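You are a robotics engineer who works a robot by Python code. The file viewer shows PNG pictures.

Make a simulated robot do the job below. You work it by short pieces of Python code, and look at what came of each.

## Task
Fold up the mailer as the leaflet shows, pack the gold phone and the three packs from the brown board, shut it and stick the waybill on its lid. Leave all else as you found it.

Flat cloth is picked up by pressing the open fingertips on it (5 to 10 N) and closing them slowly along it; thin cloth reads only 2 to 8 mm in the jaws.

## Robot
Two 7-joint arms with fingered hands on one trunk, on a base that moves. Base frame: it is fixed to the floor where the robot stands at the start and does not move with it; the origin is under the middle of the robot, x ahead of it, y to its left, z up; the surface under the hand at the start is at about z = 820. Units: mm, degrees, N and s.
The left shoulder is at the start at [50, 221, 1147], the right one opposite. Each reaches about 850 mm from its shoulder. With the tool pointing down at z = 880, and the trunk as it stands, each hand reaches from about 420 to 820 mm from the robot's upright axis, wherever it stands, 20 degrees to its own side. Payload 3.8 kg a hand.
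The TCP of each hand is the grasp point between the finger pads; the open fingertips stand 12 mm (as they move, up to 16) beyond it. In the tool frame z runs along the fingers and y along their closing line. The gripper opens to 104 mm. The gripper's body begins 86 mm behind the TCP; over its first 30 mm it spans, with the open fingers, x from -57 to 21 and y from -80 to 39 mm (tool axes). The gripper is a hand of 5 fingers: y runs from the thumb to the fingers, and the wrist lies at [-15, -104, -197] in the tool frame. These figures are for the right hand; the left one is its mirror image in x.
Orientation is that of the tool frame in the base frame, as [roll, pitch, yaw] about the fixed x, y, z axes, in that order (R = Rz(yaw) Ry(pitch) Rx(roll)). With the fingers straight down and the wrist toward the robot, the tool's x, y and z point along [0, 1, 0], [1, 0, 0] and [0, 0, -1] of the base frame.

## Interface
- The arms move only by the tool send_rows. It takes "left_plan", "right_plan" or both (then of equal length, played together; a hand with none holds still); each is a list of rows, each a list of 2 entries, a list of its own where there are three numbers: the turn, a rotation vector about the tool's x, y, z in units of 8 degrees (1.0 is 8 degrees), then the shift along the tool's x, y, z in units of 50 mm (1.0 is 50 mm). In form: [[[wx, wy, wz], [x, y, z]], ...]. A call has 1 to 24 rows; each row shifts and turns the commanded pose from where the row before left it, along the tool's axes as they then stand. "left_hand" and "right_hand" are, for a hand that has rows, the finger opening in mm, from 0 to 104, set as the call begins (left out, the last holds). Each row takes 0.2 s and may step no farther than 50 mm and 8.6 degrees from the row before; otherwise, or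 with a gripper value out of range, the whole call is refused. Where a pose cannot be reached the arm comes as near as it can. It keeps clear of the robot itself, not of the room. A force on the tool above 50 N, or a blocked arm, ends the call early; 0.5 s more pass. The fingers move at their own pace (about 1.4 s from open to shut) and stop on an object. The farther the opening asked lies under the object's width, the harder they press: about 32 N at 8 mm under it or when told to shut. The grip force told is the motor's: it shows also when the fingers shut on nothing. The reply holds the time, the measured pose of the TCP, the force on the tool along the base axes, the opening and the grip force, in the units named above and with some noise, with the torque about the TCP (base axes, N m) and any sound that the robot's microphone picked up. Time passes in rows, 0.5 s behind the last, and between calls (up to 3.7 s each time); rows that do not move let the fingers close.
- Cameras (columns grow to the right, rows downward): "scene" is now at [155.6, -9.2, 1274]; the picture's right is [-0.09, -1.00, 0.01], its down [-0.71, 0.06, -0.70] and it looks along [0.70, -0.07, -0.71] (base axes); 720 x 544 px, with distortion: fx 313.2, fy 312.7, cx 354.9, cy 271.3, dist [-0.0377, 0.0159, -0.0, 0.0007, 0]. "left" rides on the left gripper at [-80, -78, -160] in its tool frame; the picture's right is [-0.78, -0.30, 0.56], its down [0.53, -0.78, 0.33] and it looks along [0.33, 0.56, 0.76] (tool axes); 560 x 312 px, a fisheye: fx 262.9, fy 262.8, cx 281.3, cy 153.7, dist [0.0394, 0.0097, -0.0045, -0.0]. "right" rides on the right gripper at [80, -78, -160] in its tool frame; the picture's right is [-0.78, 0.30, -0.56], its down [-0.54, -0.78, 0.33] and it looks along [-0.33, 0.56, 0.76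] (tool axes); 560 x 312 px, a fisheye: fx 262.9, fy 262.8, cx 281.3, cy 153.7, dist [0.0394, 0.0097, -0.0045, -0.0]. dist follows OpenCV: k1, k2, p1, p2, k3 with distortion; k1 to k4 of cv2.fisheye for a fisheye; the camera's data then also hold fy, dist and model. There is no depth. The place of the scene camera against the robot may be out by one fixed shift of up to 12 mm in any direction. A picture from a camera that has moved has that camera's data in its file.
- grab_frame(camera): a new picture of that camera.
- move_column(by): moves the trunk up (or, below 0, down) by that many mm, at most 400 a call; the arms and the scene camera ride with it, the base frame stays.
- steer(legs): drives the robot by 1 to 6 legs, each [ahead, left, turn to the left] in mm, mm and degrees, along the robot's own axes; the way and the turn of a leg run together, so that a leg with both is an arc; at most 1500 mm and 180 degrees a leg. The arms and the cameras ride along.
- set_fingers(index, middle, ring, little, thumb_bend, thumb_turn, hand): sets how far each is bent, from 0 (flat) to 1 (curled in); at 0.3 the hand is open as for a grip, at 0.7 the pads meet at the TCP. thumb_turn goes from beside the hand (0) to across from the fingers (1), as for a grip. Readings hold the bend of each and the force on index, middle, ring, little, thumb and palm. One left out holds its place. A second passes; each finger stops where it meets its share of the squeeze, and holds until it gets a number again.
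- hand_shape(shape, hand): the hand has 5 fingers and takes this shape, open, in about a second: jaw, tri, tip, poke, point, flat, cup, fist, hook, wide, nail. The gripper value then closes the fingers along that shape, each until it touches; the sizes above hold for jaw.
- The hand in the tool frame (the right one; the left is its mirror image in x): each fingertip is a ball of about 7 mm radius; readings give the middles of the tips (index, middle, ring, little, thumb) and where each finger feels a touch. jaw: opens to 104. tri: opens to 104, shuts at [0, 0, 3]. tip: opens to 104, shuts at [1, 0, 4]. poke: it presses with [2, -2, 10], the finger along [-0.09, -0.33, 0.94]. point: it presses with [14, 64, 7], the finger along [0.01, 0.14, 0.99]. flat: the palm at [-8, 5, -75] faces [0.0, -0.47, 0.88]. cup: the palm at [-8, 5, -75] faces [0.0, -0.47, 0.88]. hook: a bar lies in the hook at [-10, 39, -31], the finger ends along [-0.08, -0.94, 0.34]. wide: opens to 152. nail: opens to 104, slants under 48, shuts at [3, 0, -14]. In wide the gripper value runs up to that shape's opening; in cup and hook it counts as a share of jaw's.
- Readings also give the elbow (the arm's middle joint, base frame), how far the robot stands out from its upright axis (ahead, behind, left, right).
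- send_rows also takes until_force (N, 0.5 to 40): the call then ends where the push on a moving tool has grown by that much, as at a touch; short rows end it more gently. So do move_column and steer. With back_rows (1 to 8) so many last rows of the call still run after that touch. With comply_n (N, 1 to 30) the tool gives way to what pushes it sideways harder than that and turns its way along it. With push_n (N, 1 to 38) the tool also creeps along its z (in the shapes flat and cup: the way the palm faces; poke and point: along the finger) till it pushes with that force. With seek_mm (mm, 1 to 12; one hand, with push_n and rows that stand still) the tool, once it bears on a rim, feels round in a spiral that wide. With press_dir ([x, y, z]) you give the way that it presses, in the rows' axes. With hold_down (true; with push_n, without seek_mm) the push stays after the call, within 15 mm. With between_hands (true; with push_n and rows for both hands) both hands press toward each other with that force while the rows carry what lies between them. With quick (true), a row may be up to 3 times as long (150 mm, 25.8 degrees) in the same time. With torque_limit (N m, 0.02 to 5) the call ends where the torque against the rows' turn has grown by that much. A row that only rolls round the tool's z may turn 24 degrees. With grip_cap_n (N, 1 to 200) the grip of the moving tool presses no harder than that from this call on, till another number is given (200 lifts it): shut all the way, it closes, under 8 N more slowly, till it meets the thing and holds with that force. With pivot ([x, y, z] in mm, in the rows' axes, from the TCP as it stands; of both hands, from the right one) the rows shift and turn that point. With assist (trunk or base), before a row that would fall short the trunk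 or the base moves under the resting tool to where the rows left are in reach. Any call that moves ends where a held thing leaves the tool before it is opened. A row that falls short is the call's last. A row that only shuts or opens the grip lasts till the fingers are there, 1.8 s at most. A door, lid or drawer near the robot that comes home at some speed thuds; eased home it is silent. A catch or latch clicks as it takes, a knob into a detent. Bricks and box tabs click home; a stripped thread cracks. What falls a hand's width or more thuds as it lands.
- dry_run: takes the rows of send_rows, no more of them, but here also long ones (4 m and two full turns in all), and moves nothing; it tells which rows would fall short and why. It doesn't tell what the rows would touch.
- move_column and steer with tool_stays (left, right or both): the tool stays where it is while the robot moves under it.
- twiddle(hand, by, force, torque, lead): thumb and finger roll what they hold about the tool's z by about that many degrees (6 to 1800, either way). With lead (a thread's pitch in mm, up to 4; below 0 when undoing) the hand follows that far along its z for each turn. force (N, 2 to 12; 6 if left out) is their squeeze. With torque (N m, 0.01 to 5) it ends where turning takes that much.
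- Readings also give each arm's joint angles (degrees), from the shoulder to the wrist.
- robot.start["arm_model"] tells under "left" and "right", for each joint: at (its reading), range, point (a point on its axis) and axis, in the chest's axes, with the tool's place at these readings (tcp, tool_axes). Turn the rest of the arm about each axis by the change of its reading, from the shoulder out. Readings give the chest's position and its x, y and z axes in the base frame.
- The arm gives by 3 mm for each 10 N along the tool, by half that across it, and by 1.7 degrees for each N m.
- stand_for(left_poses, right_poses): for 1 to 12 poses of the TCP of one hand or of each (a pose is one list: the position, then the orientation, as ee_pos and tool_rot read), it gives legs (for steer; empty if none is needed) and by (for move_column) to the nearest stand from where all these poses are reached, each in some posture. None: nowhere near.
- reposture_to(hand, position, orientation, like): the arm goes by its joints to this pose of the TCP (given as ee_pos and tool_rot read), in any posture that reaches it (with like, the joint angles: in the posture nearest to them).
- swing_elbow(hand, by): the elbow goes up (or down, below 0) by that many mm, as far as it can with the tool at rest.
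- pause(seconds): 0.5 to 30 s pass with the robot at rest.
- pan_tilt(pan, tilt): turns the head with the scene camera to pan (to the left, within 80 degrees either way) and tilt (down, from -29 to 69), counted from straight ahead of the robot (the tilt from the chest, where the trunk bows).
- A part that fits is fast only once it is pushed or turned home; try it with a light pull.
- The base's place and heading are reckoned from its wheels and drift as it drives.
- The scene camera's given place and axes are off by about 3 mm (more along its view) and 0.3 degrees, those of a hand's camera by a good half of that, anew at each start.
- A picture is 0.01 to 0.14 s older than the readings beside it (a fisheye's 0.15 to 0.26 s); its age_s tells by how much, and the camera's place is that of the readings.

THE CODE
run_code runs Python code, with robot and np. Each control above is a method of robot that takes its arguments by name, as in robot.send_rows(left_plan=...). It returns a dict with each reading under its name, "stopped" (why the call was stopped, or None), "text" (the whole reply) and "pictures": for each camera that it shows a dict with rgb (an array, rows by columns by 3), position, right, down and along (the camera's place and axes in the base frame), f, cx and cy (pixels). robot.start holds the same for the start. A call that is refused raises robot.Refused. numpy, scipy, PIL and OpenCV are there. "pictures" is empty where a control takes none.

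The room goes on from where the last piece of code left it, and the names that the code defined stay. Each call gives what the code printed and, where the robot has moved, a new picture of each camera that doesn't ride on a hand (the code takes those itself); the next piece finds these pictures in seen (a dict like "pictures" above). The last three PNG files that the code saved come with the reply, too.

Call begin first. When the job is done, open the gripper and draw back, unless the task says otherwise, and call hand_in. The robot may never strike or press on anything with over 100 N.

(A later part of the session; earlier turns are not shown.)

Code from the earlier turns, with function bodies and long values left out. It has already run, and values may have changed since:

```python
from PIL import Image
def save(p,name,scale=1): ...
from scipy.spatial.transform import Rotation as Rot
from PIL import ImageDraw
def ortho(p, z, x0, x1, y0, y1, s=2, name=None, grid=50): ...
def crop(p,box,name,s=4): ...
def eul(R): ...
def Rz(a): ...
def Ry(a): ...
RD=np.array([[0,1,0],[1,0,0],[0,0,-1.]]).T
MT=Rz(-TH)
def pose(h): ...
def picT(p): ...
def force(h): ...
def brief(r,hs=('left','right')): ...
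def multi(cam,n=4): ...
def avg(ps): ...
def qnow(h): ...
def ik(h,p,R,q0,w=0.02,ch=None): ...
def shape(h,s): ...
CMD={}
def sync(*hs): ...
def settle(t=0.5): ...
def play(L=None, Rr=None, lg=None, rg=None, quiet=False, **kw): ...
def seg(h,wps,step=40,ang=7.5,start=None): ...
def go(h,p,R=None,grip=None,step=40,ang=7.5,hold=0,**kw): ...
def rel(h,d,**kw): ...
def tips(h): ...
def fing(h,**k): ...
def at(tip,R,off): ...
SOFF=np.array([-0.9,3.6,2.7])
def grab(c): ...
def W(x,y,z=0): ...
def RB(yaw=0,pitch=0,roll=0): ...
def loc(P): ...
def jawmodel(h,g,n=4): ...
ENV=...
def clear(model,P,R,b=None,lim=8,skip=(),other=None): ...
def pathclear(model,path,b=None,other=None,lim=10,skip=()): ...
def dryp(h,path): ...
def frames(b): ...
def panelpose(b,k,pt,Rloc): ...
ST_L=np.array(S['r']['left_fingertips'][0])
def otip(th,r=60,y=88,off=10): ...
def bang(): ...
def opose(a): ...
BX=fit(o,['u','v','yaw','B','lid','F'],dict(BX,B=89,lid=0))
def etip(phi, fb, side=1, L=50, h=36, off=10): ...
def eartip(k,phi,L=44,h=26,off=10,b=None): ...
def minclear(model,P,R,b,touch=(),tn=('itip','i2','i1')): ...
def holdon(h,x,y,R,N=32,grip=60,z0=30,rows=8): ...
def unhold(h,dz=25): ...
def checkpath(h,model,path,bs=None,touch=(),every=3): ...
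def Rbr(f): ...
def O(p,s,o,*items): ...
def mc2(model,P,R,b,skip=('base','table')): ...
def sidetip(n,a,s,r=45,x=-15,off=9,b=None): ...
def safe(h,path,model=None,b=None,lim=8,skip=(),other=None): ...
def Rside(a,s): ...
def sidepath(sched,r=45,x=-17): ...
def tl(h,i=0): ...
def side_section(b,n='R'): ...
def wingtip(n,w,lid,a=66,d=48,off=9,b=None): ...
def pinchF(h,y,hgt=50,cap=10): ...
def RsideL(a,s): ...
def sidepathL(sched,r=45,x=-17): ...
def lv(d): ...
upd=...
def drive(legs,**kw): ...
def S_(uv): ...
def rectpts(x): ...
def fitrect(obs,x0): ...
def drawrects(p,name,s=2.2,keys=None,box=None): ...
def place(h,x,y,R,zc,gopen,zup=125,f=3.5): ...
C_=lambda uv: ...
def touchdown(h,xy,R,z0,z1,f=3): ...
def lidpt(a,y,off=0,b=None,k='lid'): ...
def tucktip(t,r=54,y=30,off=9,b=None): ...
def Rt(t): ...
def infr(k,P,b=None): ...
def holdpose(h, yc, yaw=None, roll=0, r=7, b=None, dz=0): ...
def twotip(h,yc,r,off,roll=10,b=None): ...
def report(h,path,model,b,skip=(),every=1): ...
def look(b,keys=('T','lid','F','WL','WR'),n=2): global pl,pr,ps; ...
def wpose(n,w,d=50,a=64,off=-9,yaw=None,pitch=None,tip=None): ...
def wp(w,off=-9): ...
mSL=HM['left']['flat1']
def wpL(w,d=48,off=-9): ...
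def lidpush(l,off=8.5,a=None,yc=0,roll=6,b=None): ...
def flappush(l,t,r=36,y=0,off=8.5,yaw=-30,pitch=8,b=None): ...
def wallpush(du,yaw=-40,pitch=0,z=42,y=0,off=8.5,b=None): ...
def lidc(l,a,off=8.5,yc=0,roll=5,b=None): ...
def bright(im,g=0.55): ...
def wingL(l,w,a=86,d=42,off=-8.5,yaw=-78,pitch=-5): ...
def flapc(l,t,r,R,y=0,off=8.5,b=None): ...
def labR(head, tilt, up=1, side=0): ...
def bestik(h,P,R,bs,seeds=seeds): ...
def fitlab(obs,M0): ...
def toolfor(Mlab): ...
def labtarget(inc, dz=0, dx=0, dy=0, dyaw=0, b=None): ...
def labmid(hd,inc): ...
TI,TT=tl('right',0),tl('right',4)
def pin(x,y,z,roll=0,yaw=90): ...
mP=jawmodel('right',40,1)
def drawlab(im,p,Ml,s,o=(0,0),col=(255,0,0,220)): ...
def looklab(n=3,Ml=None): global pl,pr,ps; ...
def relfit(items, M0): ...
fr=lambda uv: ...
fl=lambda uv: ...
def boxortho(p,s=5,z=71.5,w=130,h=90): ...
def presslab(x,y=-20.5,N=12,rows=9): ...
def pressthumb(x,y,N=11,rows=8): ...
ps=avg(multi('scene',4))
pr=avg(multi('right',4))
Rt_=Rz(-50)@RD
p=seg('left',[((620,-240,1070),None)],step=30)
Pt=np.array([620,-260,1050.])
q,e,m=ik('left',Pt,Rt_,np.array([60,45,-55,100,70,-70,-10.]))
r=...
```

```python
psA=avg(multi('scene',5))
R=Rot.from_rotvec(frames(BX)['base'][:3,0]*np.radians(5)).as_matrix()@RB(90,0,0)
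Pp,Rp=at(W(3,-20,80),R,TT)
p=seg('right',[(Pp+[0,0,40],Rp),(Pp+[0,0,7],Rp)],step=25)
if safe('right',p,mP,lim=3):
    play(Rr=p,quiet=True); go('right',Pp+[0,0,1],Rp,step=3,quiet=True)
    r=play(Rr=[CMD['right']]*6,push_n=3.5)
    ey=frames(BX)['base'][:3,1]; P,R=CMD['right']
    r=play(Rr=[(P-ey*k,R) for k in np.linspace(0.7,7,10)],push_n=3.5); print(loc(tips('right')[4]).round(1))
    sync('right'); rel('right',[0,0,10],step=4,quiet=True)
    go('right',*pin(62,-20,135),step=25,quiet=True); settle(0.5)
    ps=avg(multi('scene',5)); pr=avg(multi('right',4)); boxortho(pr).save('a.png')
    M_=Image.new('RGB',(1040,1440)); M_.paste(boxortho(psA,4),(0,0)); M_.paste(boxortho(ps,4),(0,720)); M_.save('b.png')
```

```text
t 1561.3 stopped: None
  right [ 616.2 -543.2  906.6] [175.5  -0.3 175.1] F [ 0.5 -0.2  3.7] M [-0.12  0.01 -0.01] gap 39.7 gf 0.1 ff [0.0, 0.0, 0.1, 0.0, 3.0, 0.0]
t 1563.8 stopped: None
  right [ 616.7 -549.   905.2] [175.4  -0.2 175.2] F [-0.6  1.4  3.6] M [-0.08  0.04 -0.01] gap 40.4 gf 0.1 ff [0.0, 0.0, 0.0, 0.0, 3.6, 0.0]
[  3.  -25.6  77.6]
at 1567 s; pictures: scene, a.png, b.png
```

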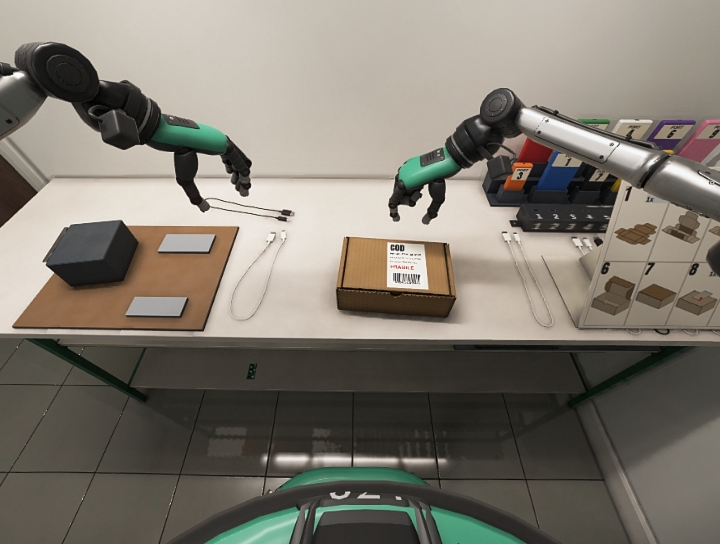

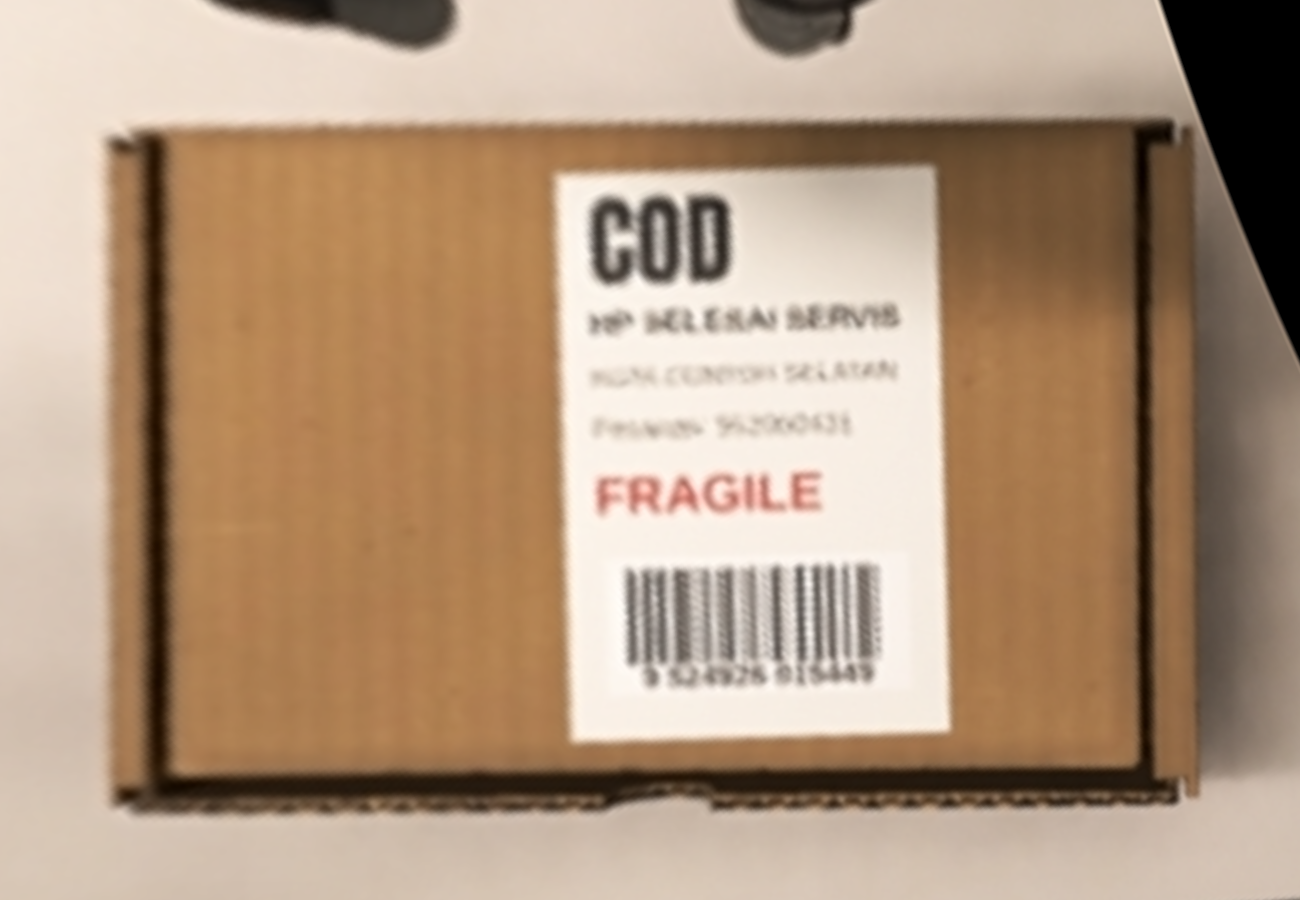

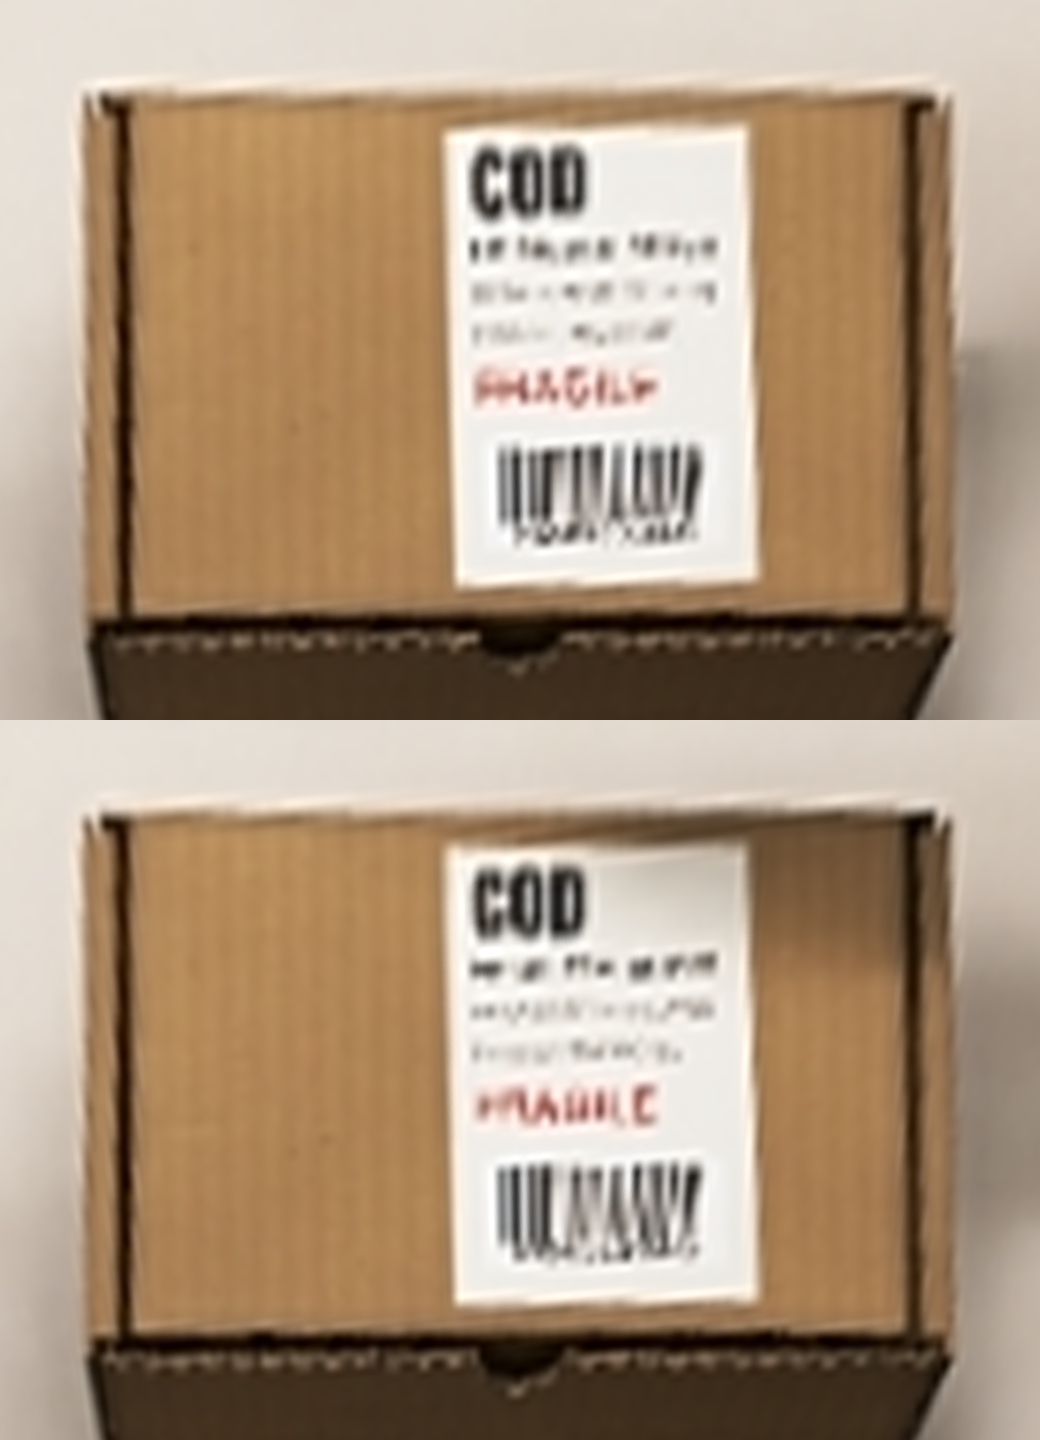

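```python
p=seg('right',[((650,-690,1000),RB(55,0))],step=30)
if safe('right',p,mP,lim=20): play(Rr=p,quiet=True)
shape('left','point'); fing('left',index=0); settle(0.5)
Rs=RB(-20,4); Ps,_=at(W(-25,-20,79.5),Rs,ST_L)
p=seg('left',[(Ps+[0,60,70],Rs),(Ps+[0,0,30],Rs),(Ps+[0,0,9],Rs)],step=30)
print(clear(mSL,Ps,Rs,BX,lim=15))
if safe('left',p,mSL,lim=3,other=(mP,*CMD['right'])):
    play(L=p,quiet=True); go('left',Ps+[0,0,1.5],Rs,step=3,quiet=True)
    pd=(Rs.T@np.array([0,0,-1.0])).round(3).tolist()
    r=play(L=[CMD['left']]*7,push_n=3.5,press_dir=pd); print(loc(tips('left')[0]).round(1))
    ex=frames(BX)['base'][:3,0]; P,R=CMD['left']
    r=play(L=[(P-ex*k,R) for k in np.linspace(0.9,9,10)],push_n=3.5,press_dir=pd); print(loc(tips('left')[0]).round(1))
    r=settle(0.5); print(force('left').round(1))
    sync('left'); rel('left',[0,0,14],step=4,quiet=True); rel('left',[0,150,50],step=30,quiet=True)
    ps=avg(multi('scene',5))
    M_=Image.new('RGB',(1040,1440)); M_.paste(boxortho(psA,4),(0,0)); M_.paste(boxortho(ps,4),(0,720)); M_.save('b.png')
```

```text
left point [0.25, 0.96, 0.98, 0.97, 0.99, 0.6] [[-14.3, 67.0, -1.7], [7.9, -7.8, -50.9], [25.5, -10.2, -59.2], [36.5, -10.0, -61.5], [-18.0, 33.5, -27.6]] None
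{'F': ('l0', 1), 'lid': ('itip', -5), 'T': ('l0', 4)}
t 1576.9 stopped: None
  left [ 503.7 -520.8  865.1] [175.9   0.3  65.5] F [-0.6  0.8  0.9] M [-0.07 -0.09  0.03] gap 51.0 gf 0.3 ff [0.8, 0.0, 0.0, 0.1, 0.1, 0.0]
[-28.1 -21.3  75.5]
t 1579.5 stopped: None
  left [ 496.7 -521.6  862.8] [175.    0.5  65.5] F [ 2.7 -1.8  7.4] M [-0.3  -0.45  0.03] gap 49.3 gf 3.7 ff [7.1, 0.0, 0.1, 0.1, 0.1, 0.0]
[-37.4 -21.7  72.6]
[1.  0.1 5.1]
at 1583 s; pictures: scene, b.png
```

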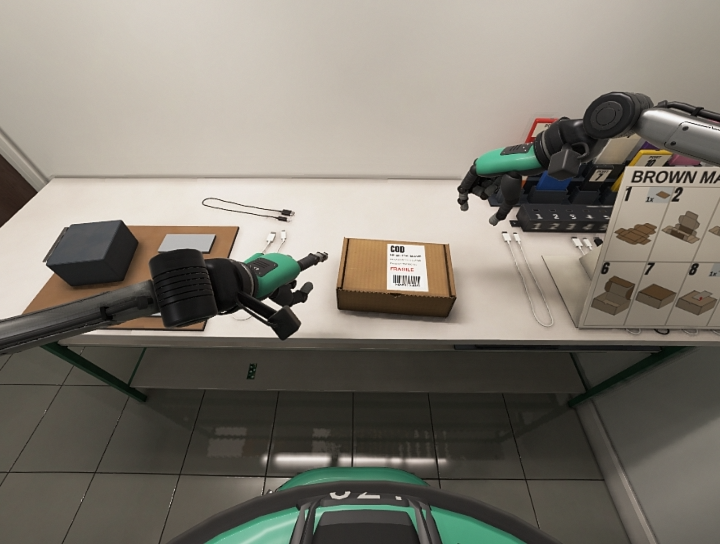

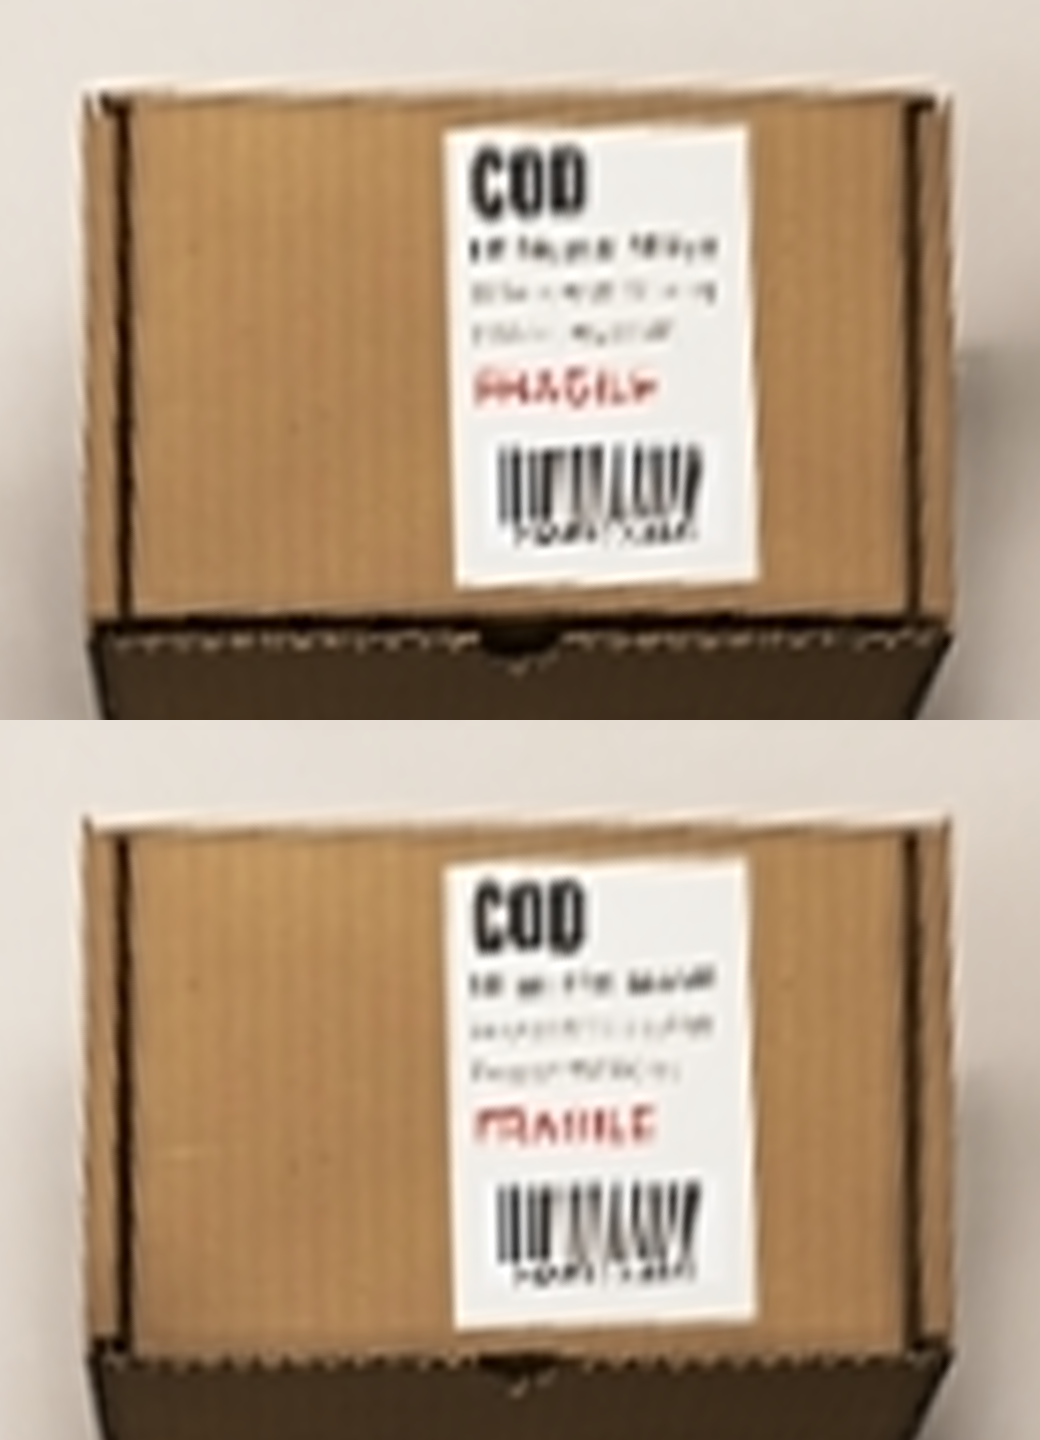

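```python
p=seg('left',[((560,-150,1020),Rz(-40)@RD)],step=35)
if safe('left',p,mSL,lim=20,skip=('bill',)): play(L=p,quiet=True)
p0=picT(robot.start['pictures']['scene']); p0['position']=p0['position']+SOFF
ps=avg(multi('scene',5))
a=ortho(p0,822,470,900,-520,-100,2.2,None); b_=ortho(ps,822,470,900,-520,-100,2.2,None)
M_=Image.new('RGB',(a.width*2+10,a.height)); M_.paste(a,(0,0)); M_.paste(b_,(a.width+10,0)); M_.save('o.png'); save(p0,'a.png',1.6)
```

```text
at 1585 s; pictures: scene, o.png, a.png
```

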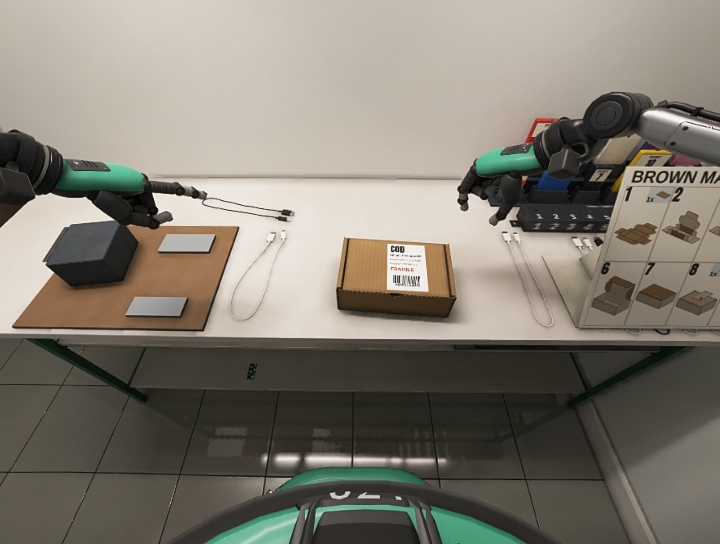

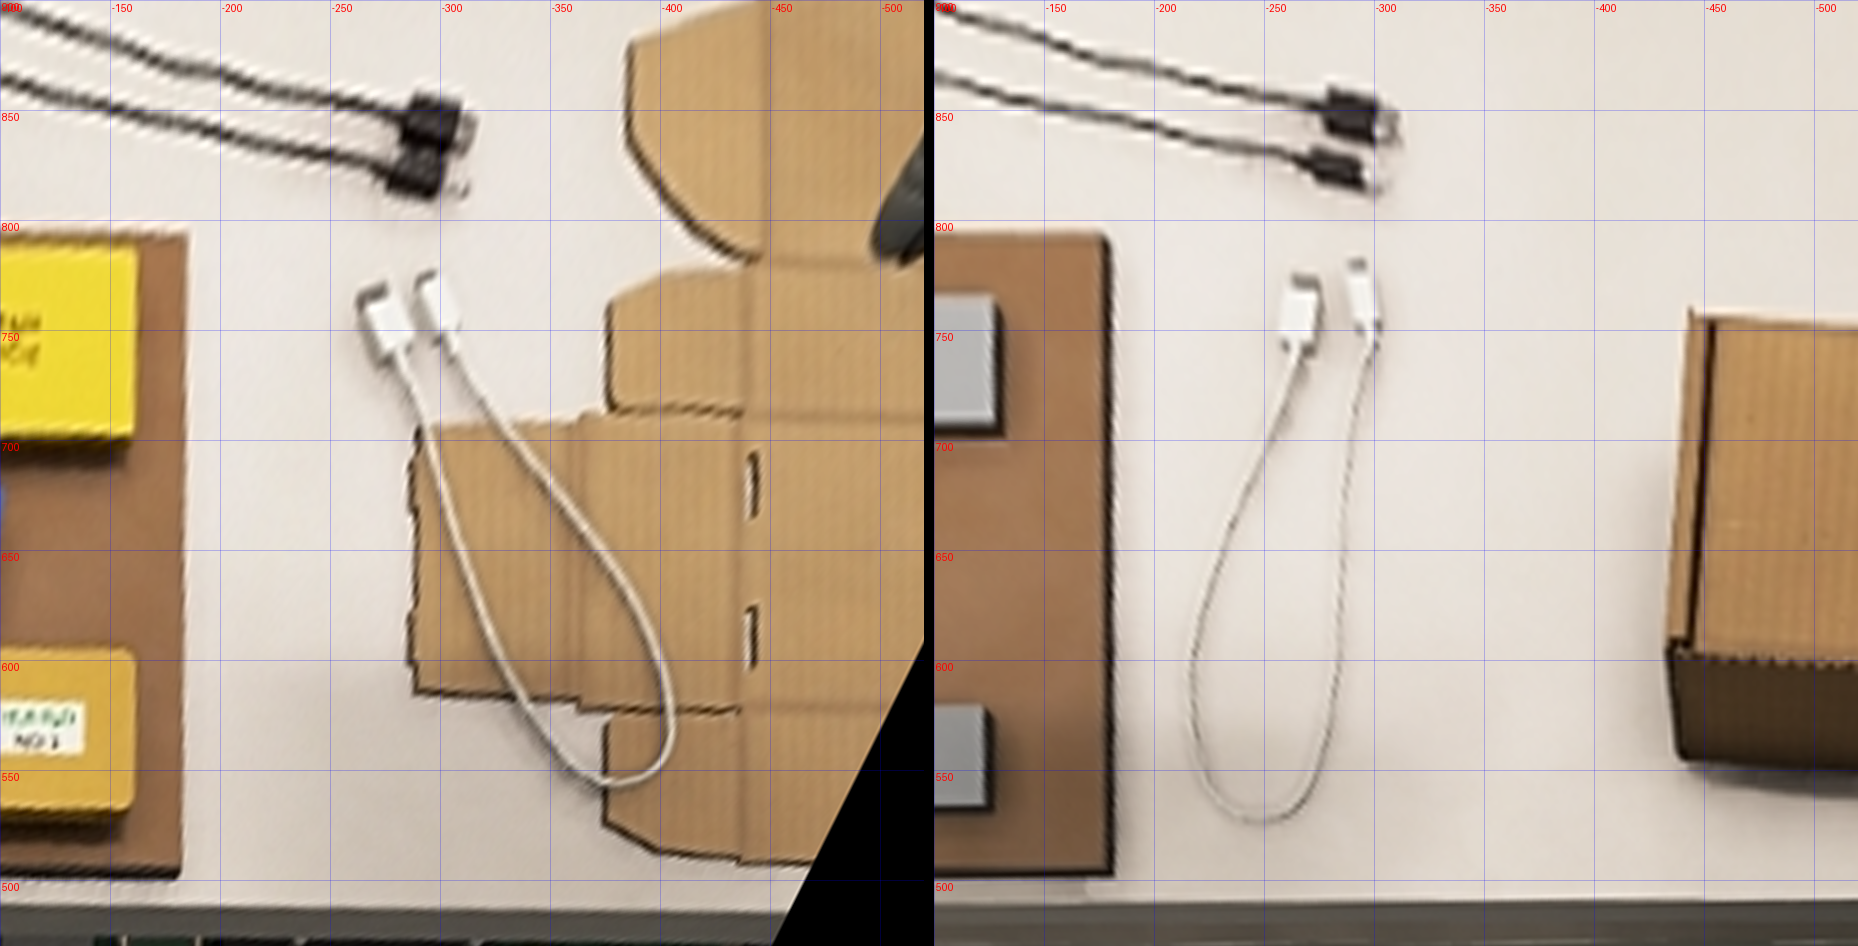

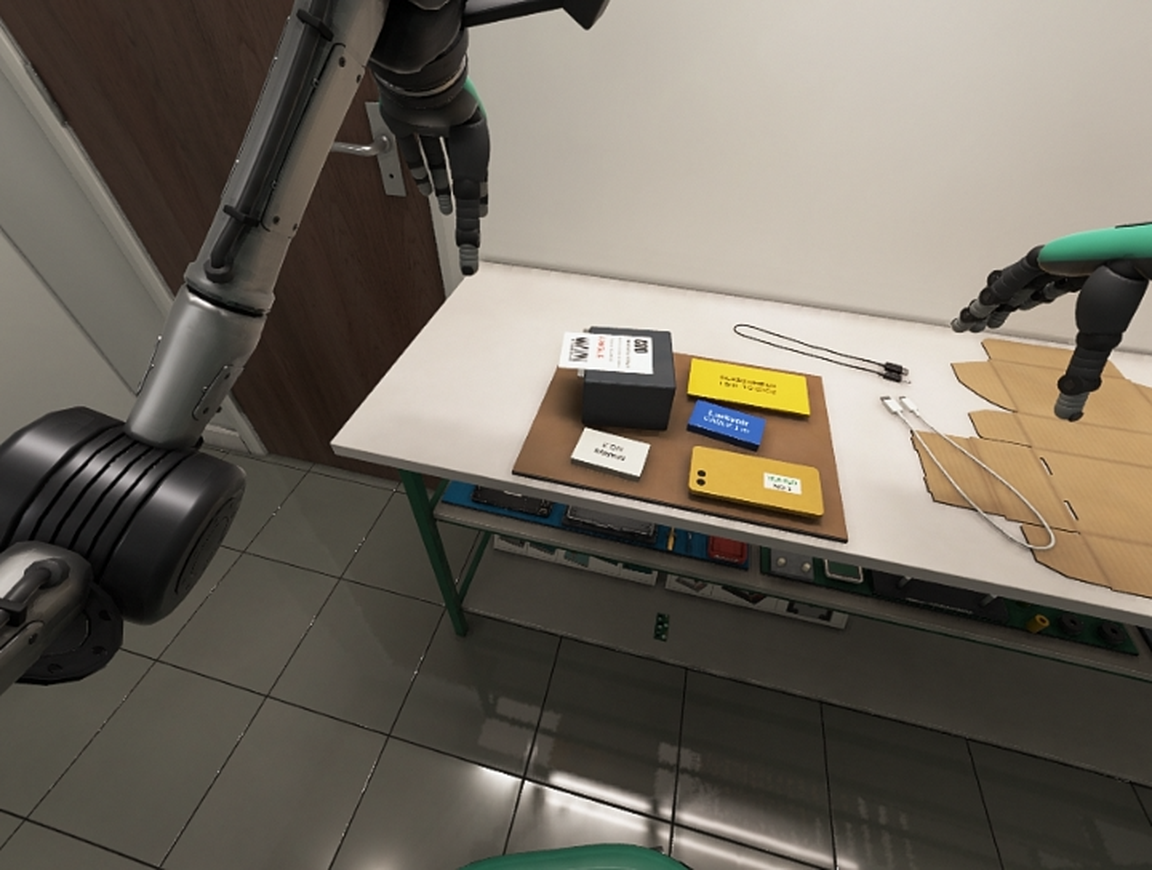

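```python
shape('left','tip'); play(L=[CMD['left']]*6,lg=22,grip_cap_n=200,quiet=True)
Rc=Rz(-70)@RD; Pc=np.array([553,-223,870.])
mT=jawmodel('left',22,1)
p=seg('left',[(Pc+[0,20,80],Rc),(Pc,Rc)],step=30)
if safe('left',p,mT,lim=10,skip=('bill','packs')): r=play(L=p+[p[-1]]*2)
pl=avg(multi('left',3)); im=ortho(pl,822.3,480,680,-340,-160,5,None,grid=20); d=ImageDraw.Draw(im)
for t in tips('left')[[0,4]]:
    i,j=(-160-t[1])*5,(680-t[0])*5; d.ellipse([i-35,j-35,i+35,j+35],outline=(255,0,0))
im.save('o.png'); print(tips('left')[[0,4]].round(1))
```

```text
left tip [0.3, 0.94, 0.96, 0.97, 0.32, 0.96] [[-0.1, 58.9, 2.2], [8.9, -4.1, -48.0], [24.9, -7.7, -56.3], [35.8, -9.1, -62.4], [-0.2, -55.9, 2.6]] None
t 1590.9 stopped: None
  left [ 552.4 -221.6  870.5] [-178.8    0.7   20.2] F [-0.2  0.7  0.5] M [-0.01 -0.01  0.  ] gap 21.2 gf 0.2 ff [0.0, 0.1, 0.0, 0.1, 0.0, 0.1]
[[ 558.4 -237.6  866.3]
 [ 546.3 -203.8  867.1]]
at 1591 s; pictures: scene, o.png
```

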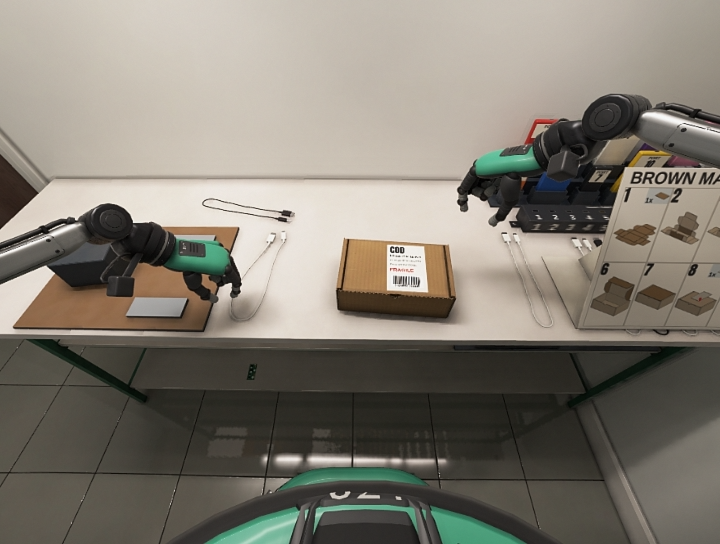

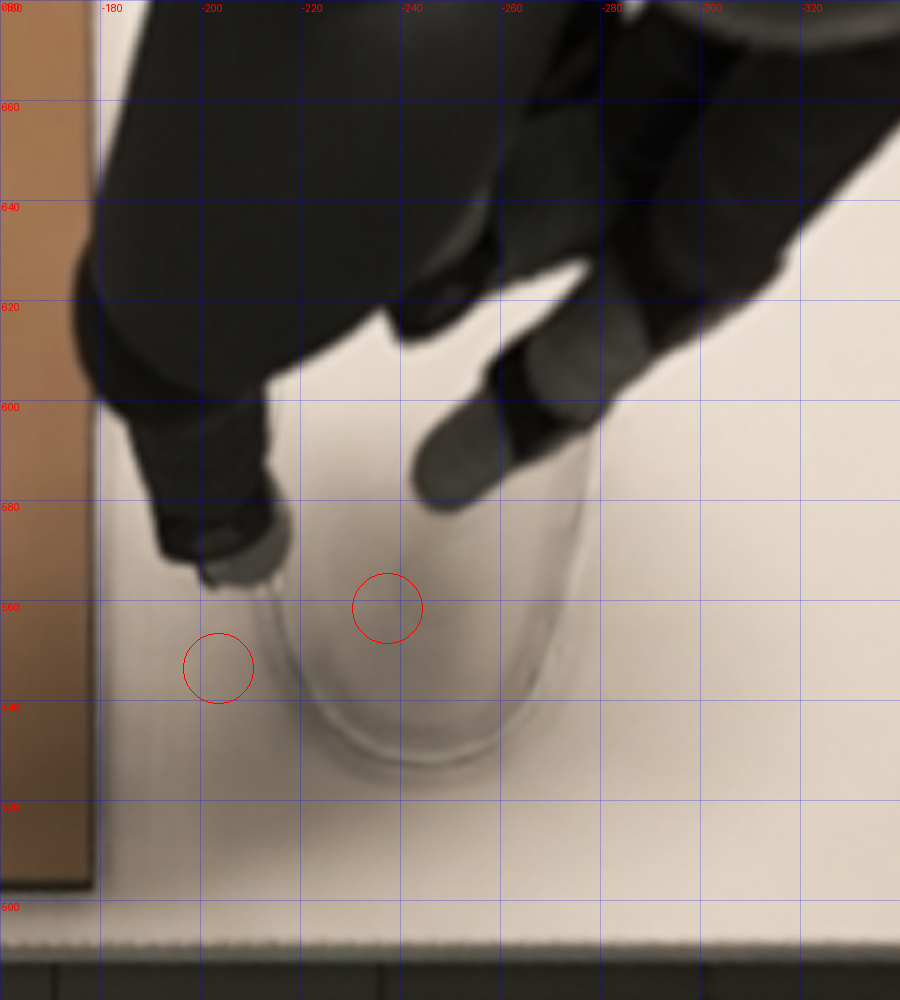

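```python
print(pose('left'))
print(tips('left'))
```

```text
(array([ 552.35, -221.65,  870.5 ]), array([[ 0.94,  0.34, -0.02],
       [ 0.35, -0.94,  0.02],
       [-0.01, -0.02, -1.  ]]))
[[ 558.37 -237.57  866.34]
 [ 560.47 -215.68  918.15]
 [ 575.01 -206.86  925.22]
 [ 585.2  -203.29  932.79]
 [ 546.27 -203.77  867.09]]
at 1591 s; pictures: none, as the robot has not moved
```

```python
ps=avg(multi('scene',3)); pl=grab('left')
save(ps,'s.png',1.6); save(pl,'l.png',2)
a=ortho(p0,822,480,900,-520,-120,2); b=ortho(ps,822,480,900,-520,-120,2)
im=Image.new('RGB',(a.width*2,a.height)); im.paste(a,(0,0)); im.paste(b,(a.width,0)); im.save('o.png')
```

```text
at 1591 s; pictures: s.png, l.png, o.png
```

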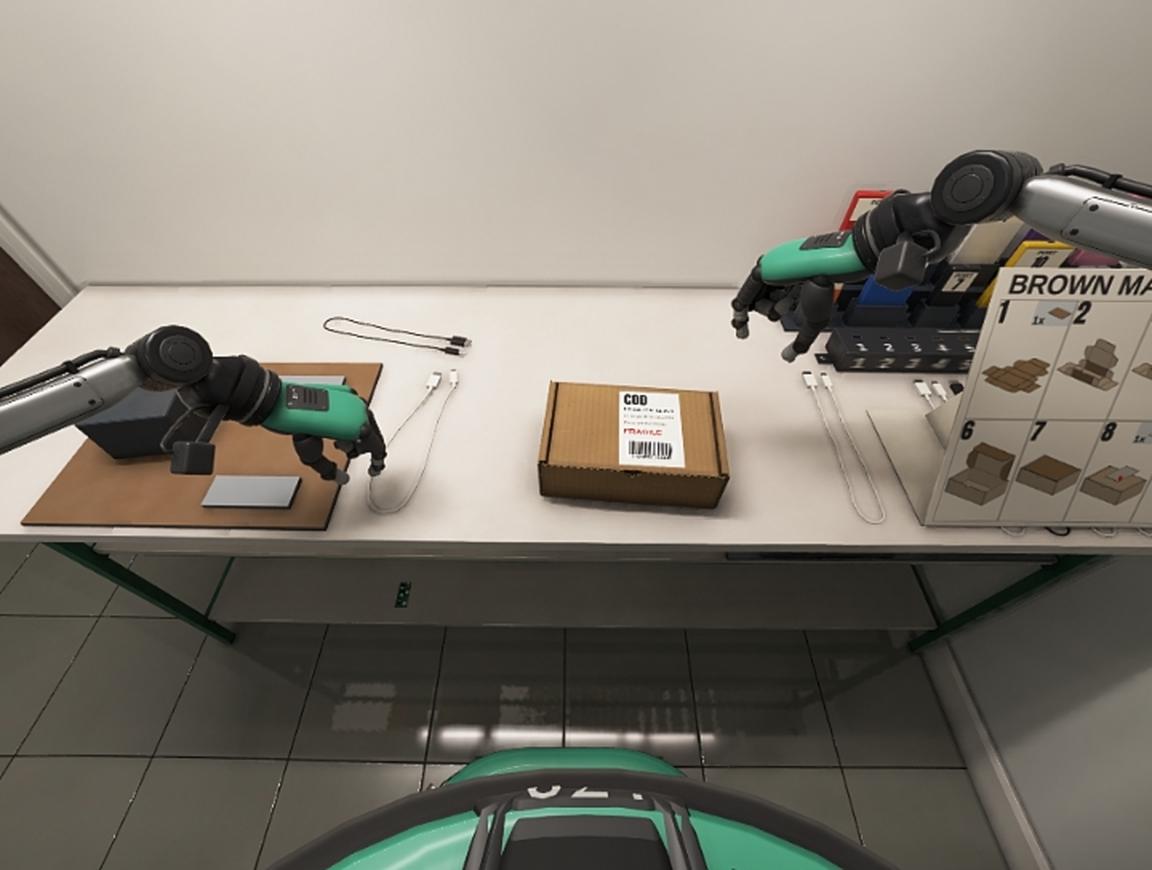

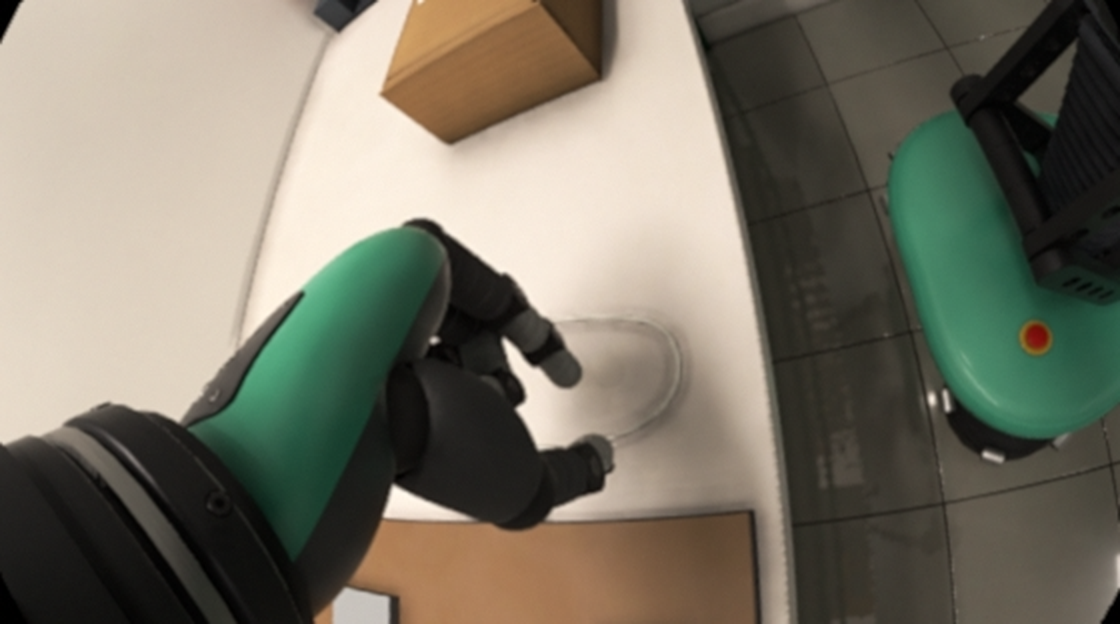

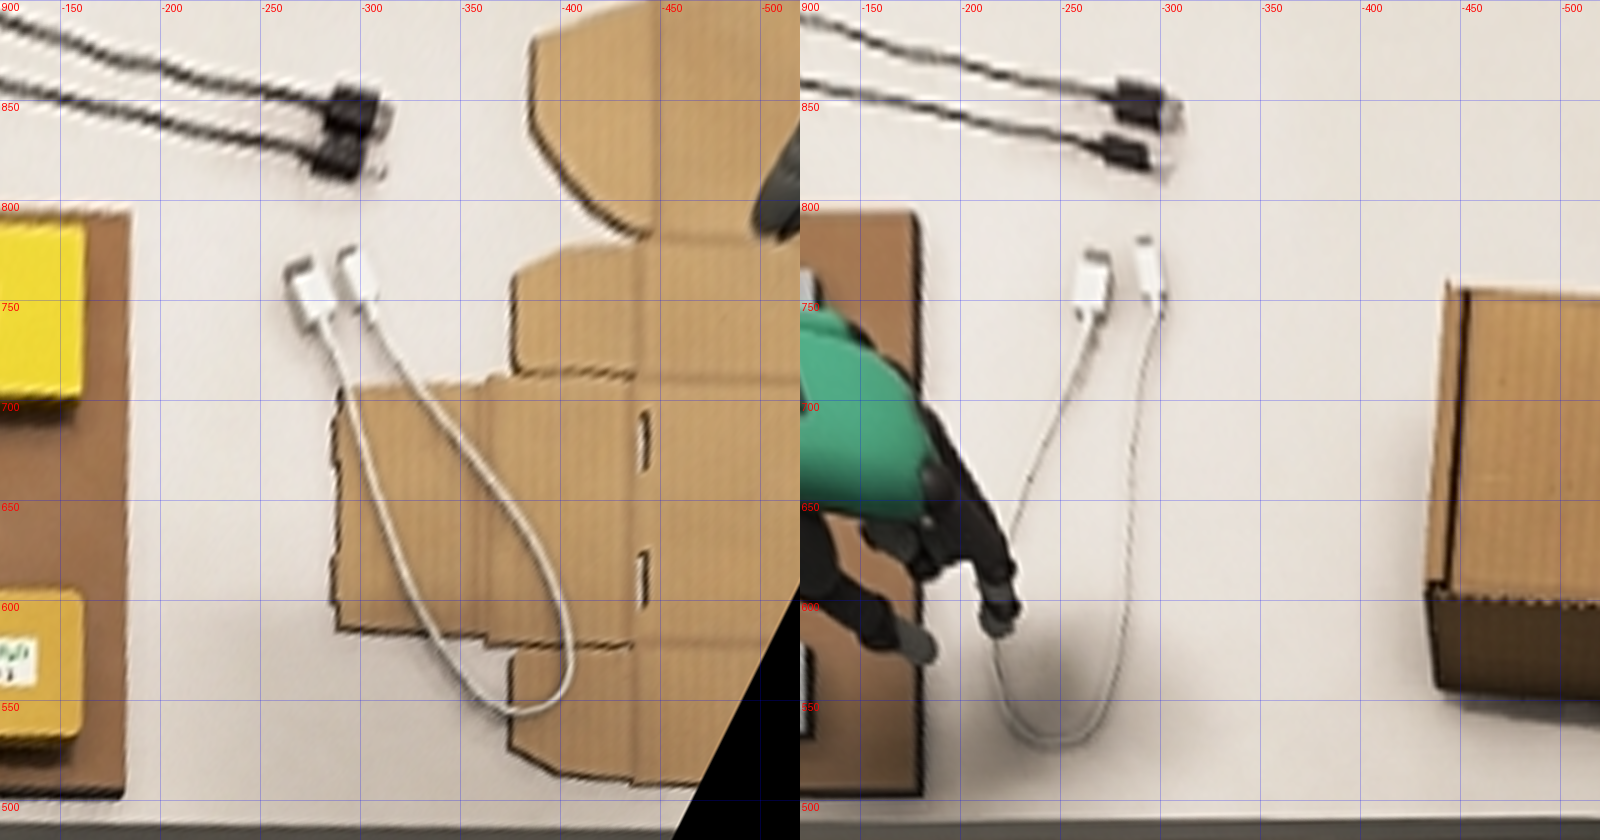

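```python
R=Rz(-70)@RD
r=touchdown('left',(553,-218),R,845,826,3)
pl=grab('left'); save(pl,'l.png',2)
ps=avg(multi('scene',2)); ortho(ps,822,480,800,-420,-120,3,'o.png')
```

```text
t 1594.9 stopped: stopped in row 11 (left hand): the force on the tool changed by as much as was asked; the commanded pose now lies on the row's line, as far along as the tool got
  left [ 552.9 -216.4  832.3] [-178.9    0.6   20.3] F [-1.   0.3  0.9] M [-0.04  0.02  0.  ] gap 22.6 gf 0.1 ff [0.8, 0.1, 0.1, 0.0, 0.1, 0.1]
  > stopped in row 11 (left hand): the force on the tool changed by as much as was asked; the commanded pose now lies on the row's line, as far along as the tool got
[[ 558.9 -232.3  828.2]
 [ 560.9 -210.4  880. ]
 [ 575.4 -201.5  887.1]
 [ 585.5 -197.9  894.6]
 [ 546.8 -198.5  828.9]]
at 1595 s; pictures: scene, l.png, o.png
```

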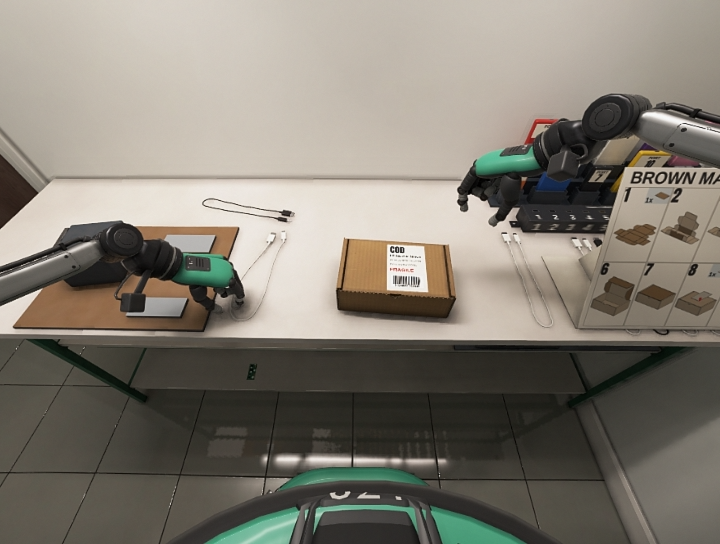

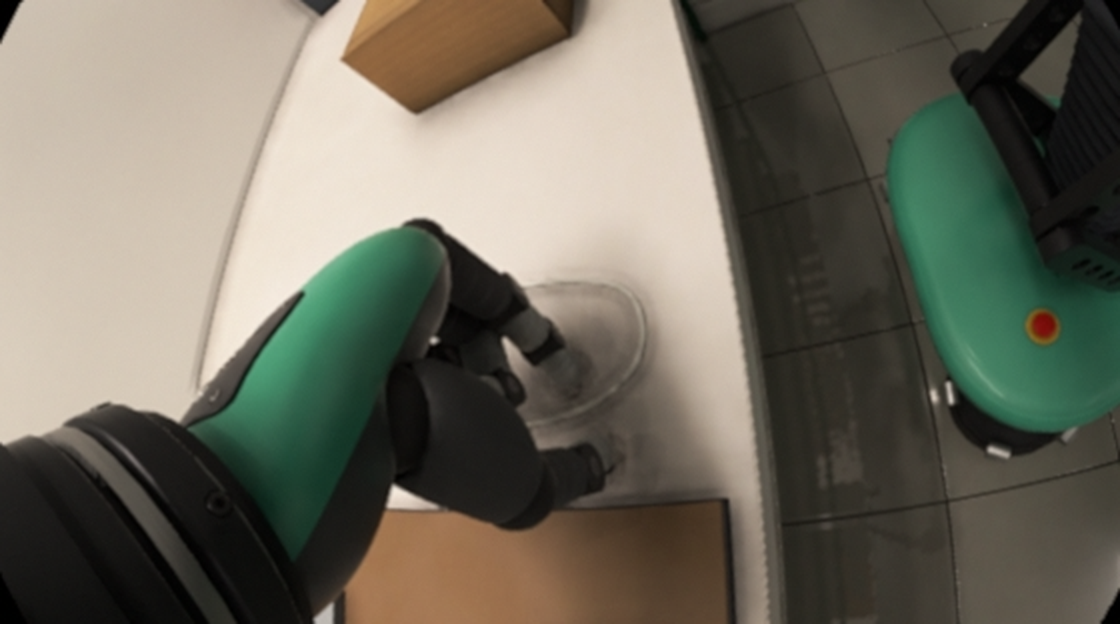

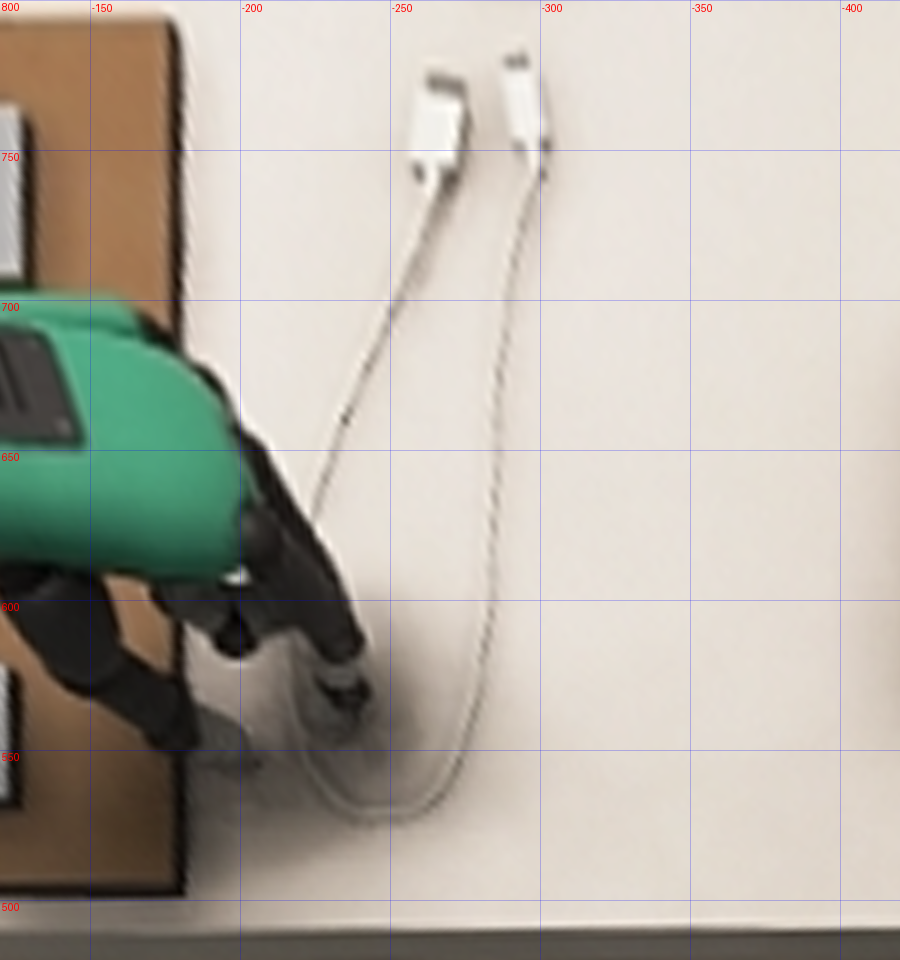

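```python
c=np.array([758,-280.]); 
def arcp(a,z=832.0):
    r0=214.0+(211.-214.0)*a/35
    th=np.radians(162.9+a)
    return (np.array([c[0]+r0*np.cos(th),c[1]+r0*np.sin(th),z]),Rz(-70+30*a/35)@RD)
print([arcp(a)[0].round(1) for a in (0,17.5,35)])
print(ENV.keys())
```

```text
[array([ 553.5, -217.1,  832. ]), array([ 545.5, -281.5,  832. ]), array([ 557.2, -344.9,  832. ])]
dict_keys(['leaflet', 'table', 'wall', 'rack', 'packs', 'prF', 'prT', 'bill'])
at 1595 s; pictures: none, as the robot has not moved
```

```python
path=[arcp(a) for a in np.linspace(0,35,19)]
print(safe('left',path,mT,lim=15,skip=('table','packs','bill')))
p,R=pose('left')
r=go('left',CMD['left'][0],Rz(-70)@RD,grip=3,hold=7,grip_cap_n=6,push_n=2)
print(tips('left').round(1))
save(grab('left'),'l.png',2)
```

```text
True
t 1597.0 stopped: None
  left [ 553.1 -215.8  831.9] [179.8  -0.1  19.7] F [-0.7  0.4  3.8] M [ 0.04  0.   -0.01] gap 0.8 gf 0.1 ff [0.2, 0.0, 0.1, 0.1, 2.4, 0.1]
[[ 553.3 -223.4  828.4]
 [ 560.2 -209.   879.6]
 [ 573.9 -200.9  887.8]
 [ 585.  -195.6  894. ]
 [ 551.  -208.8  828.6]]
at 1597 s; pictures: scene, l.png
```

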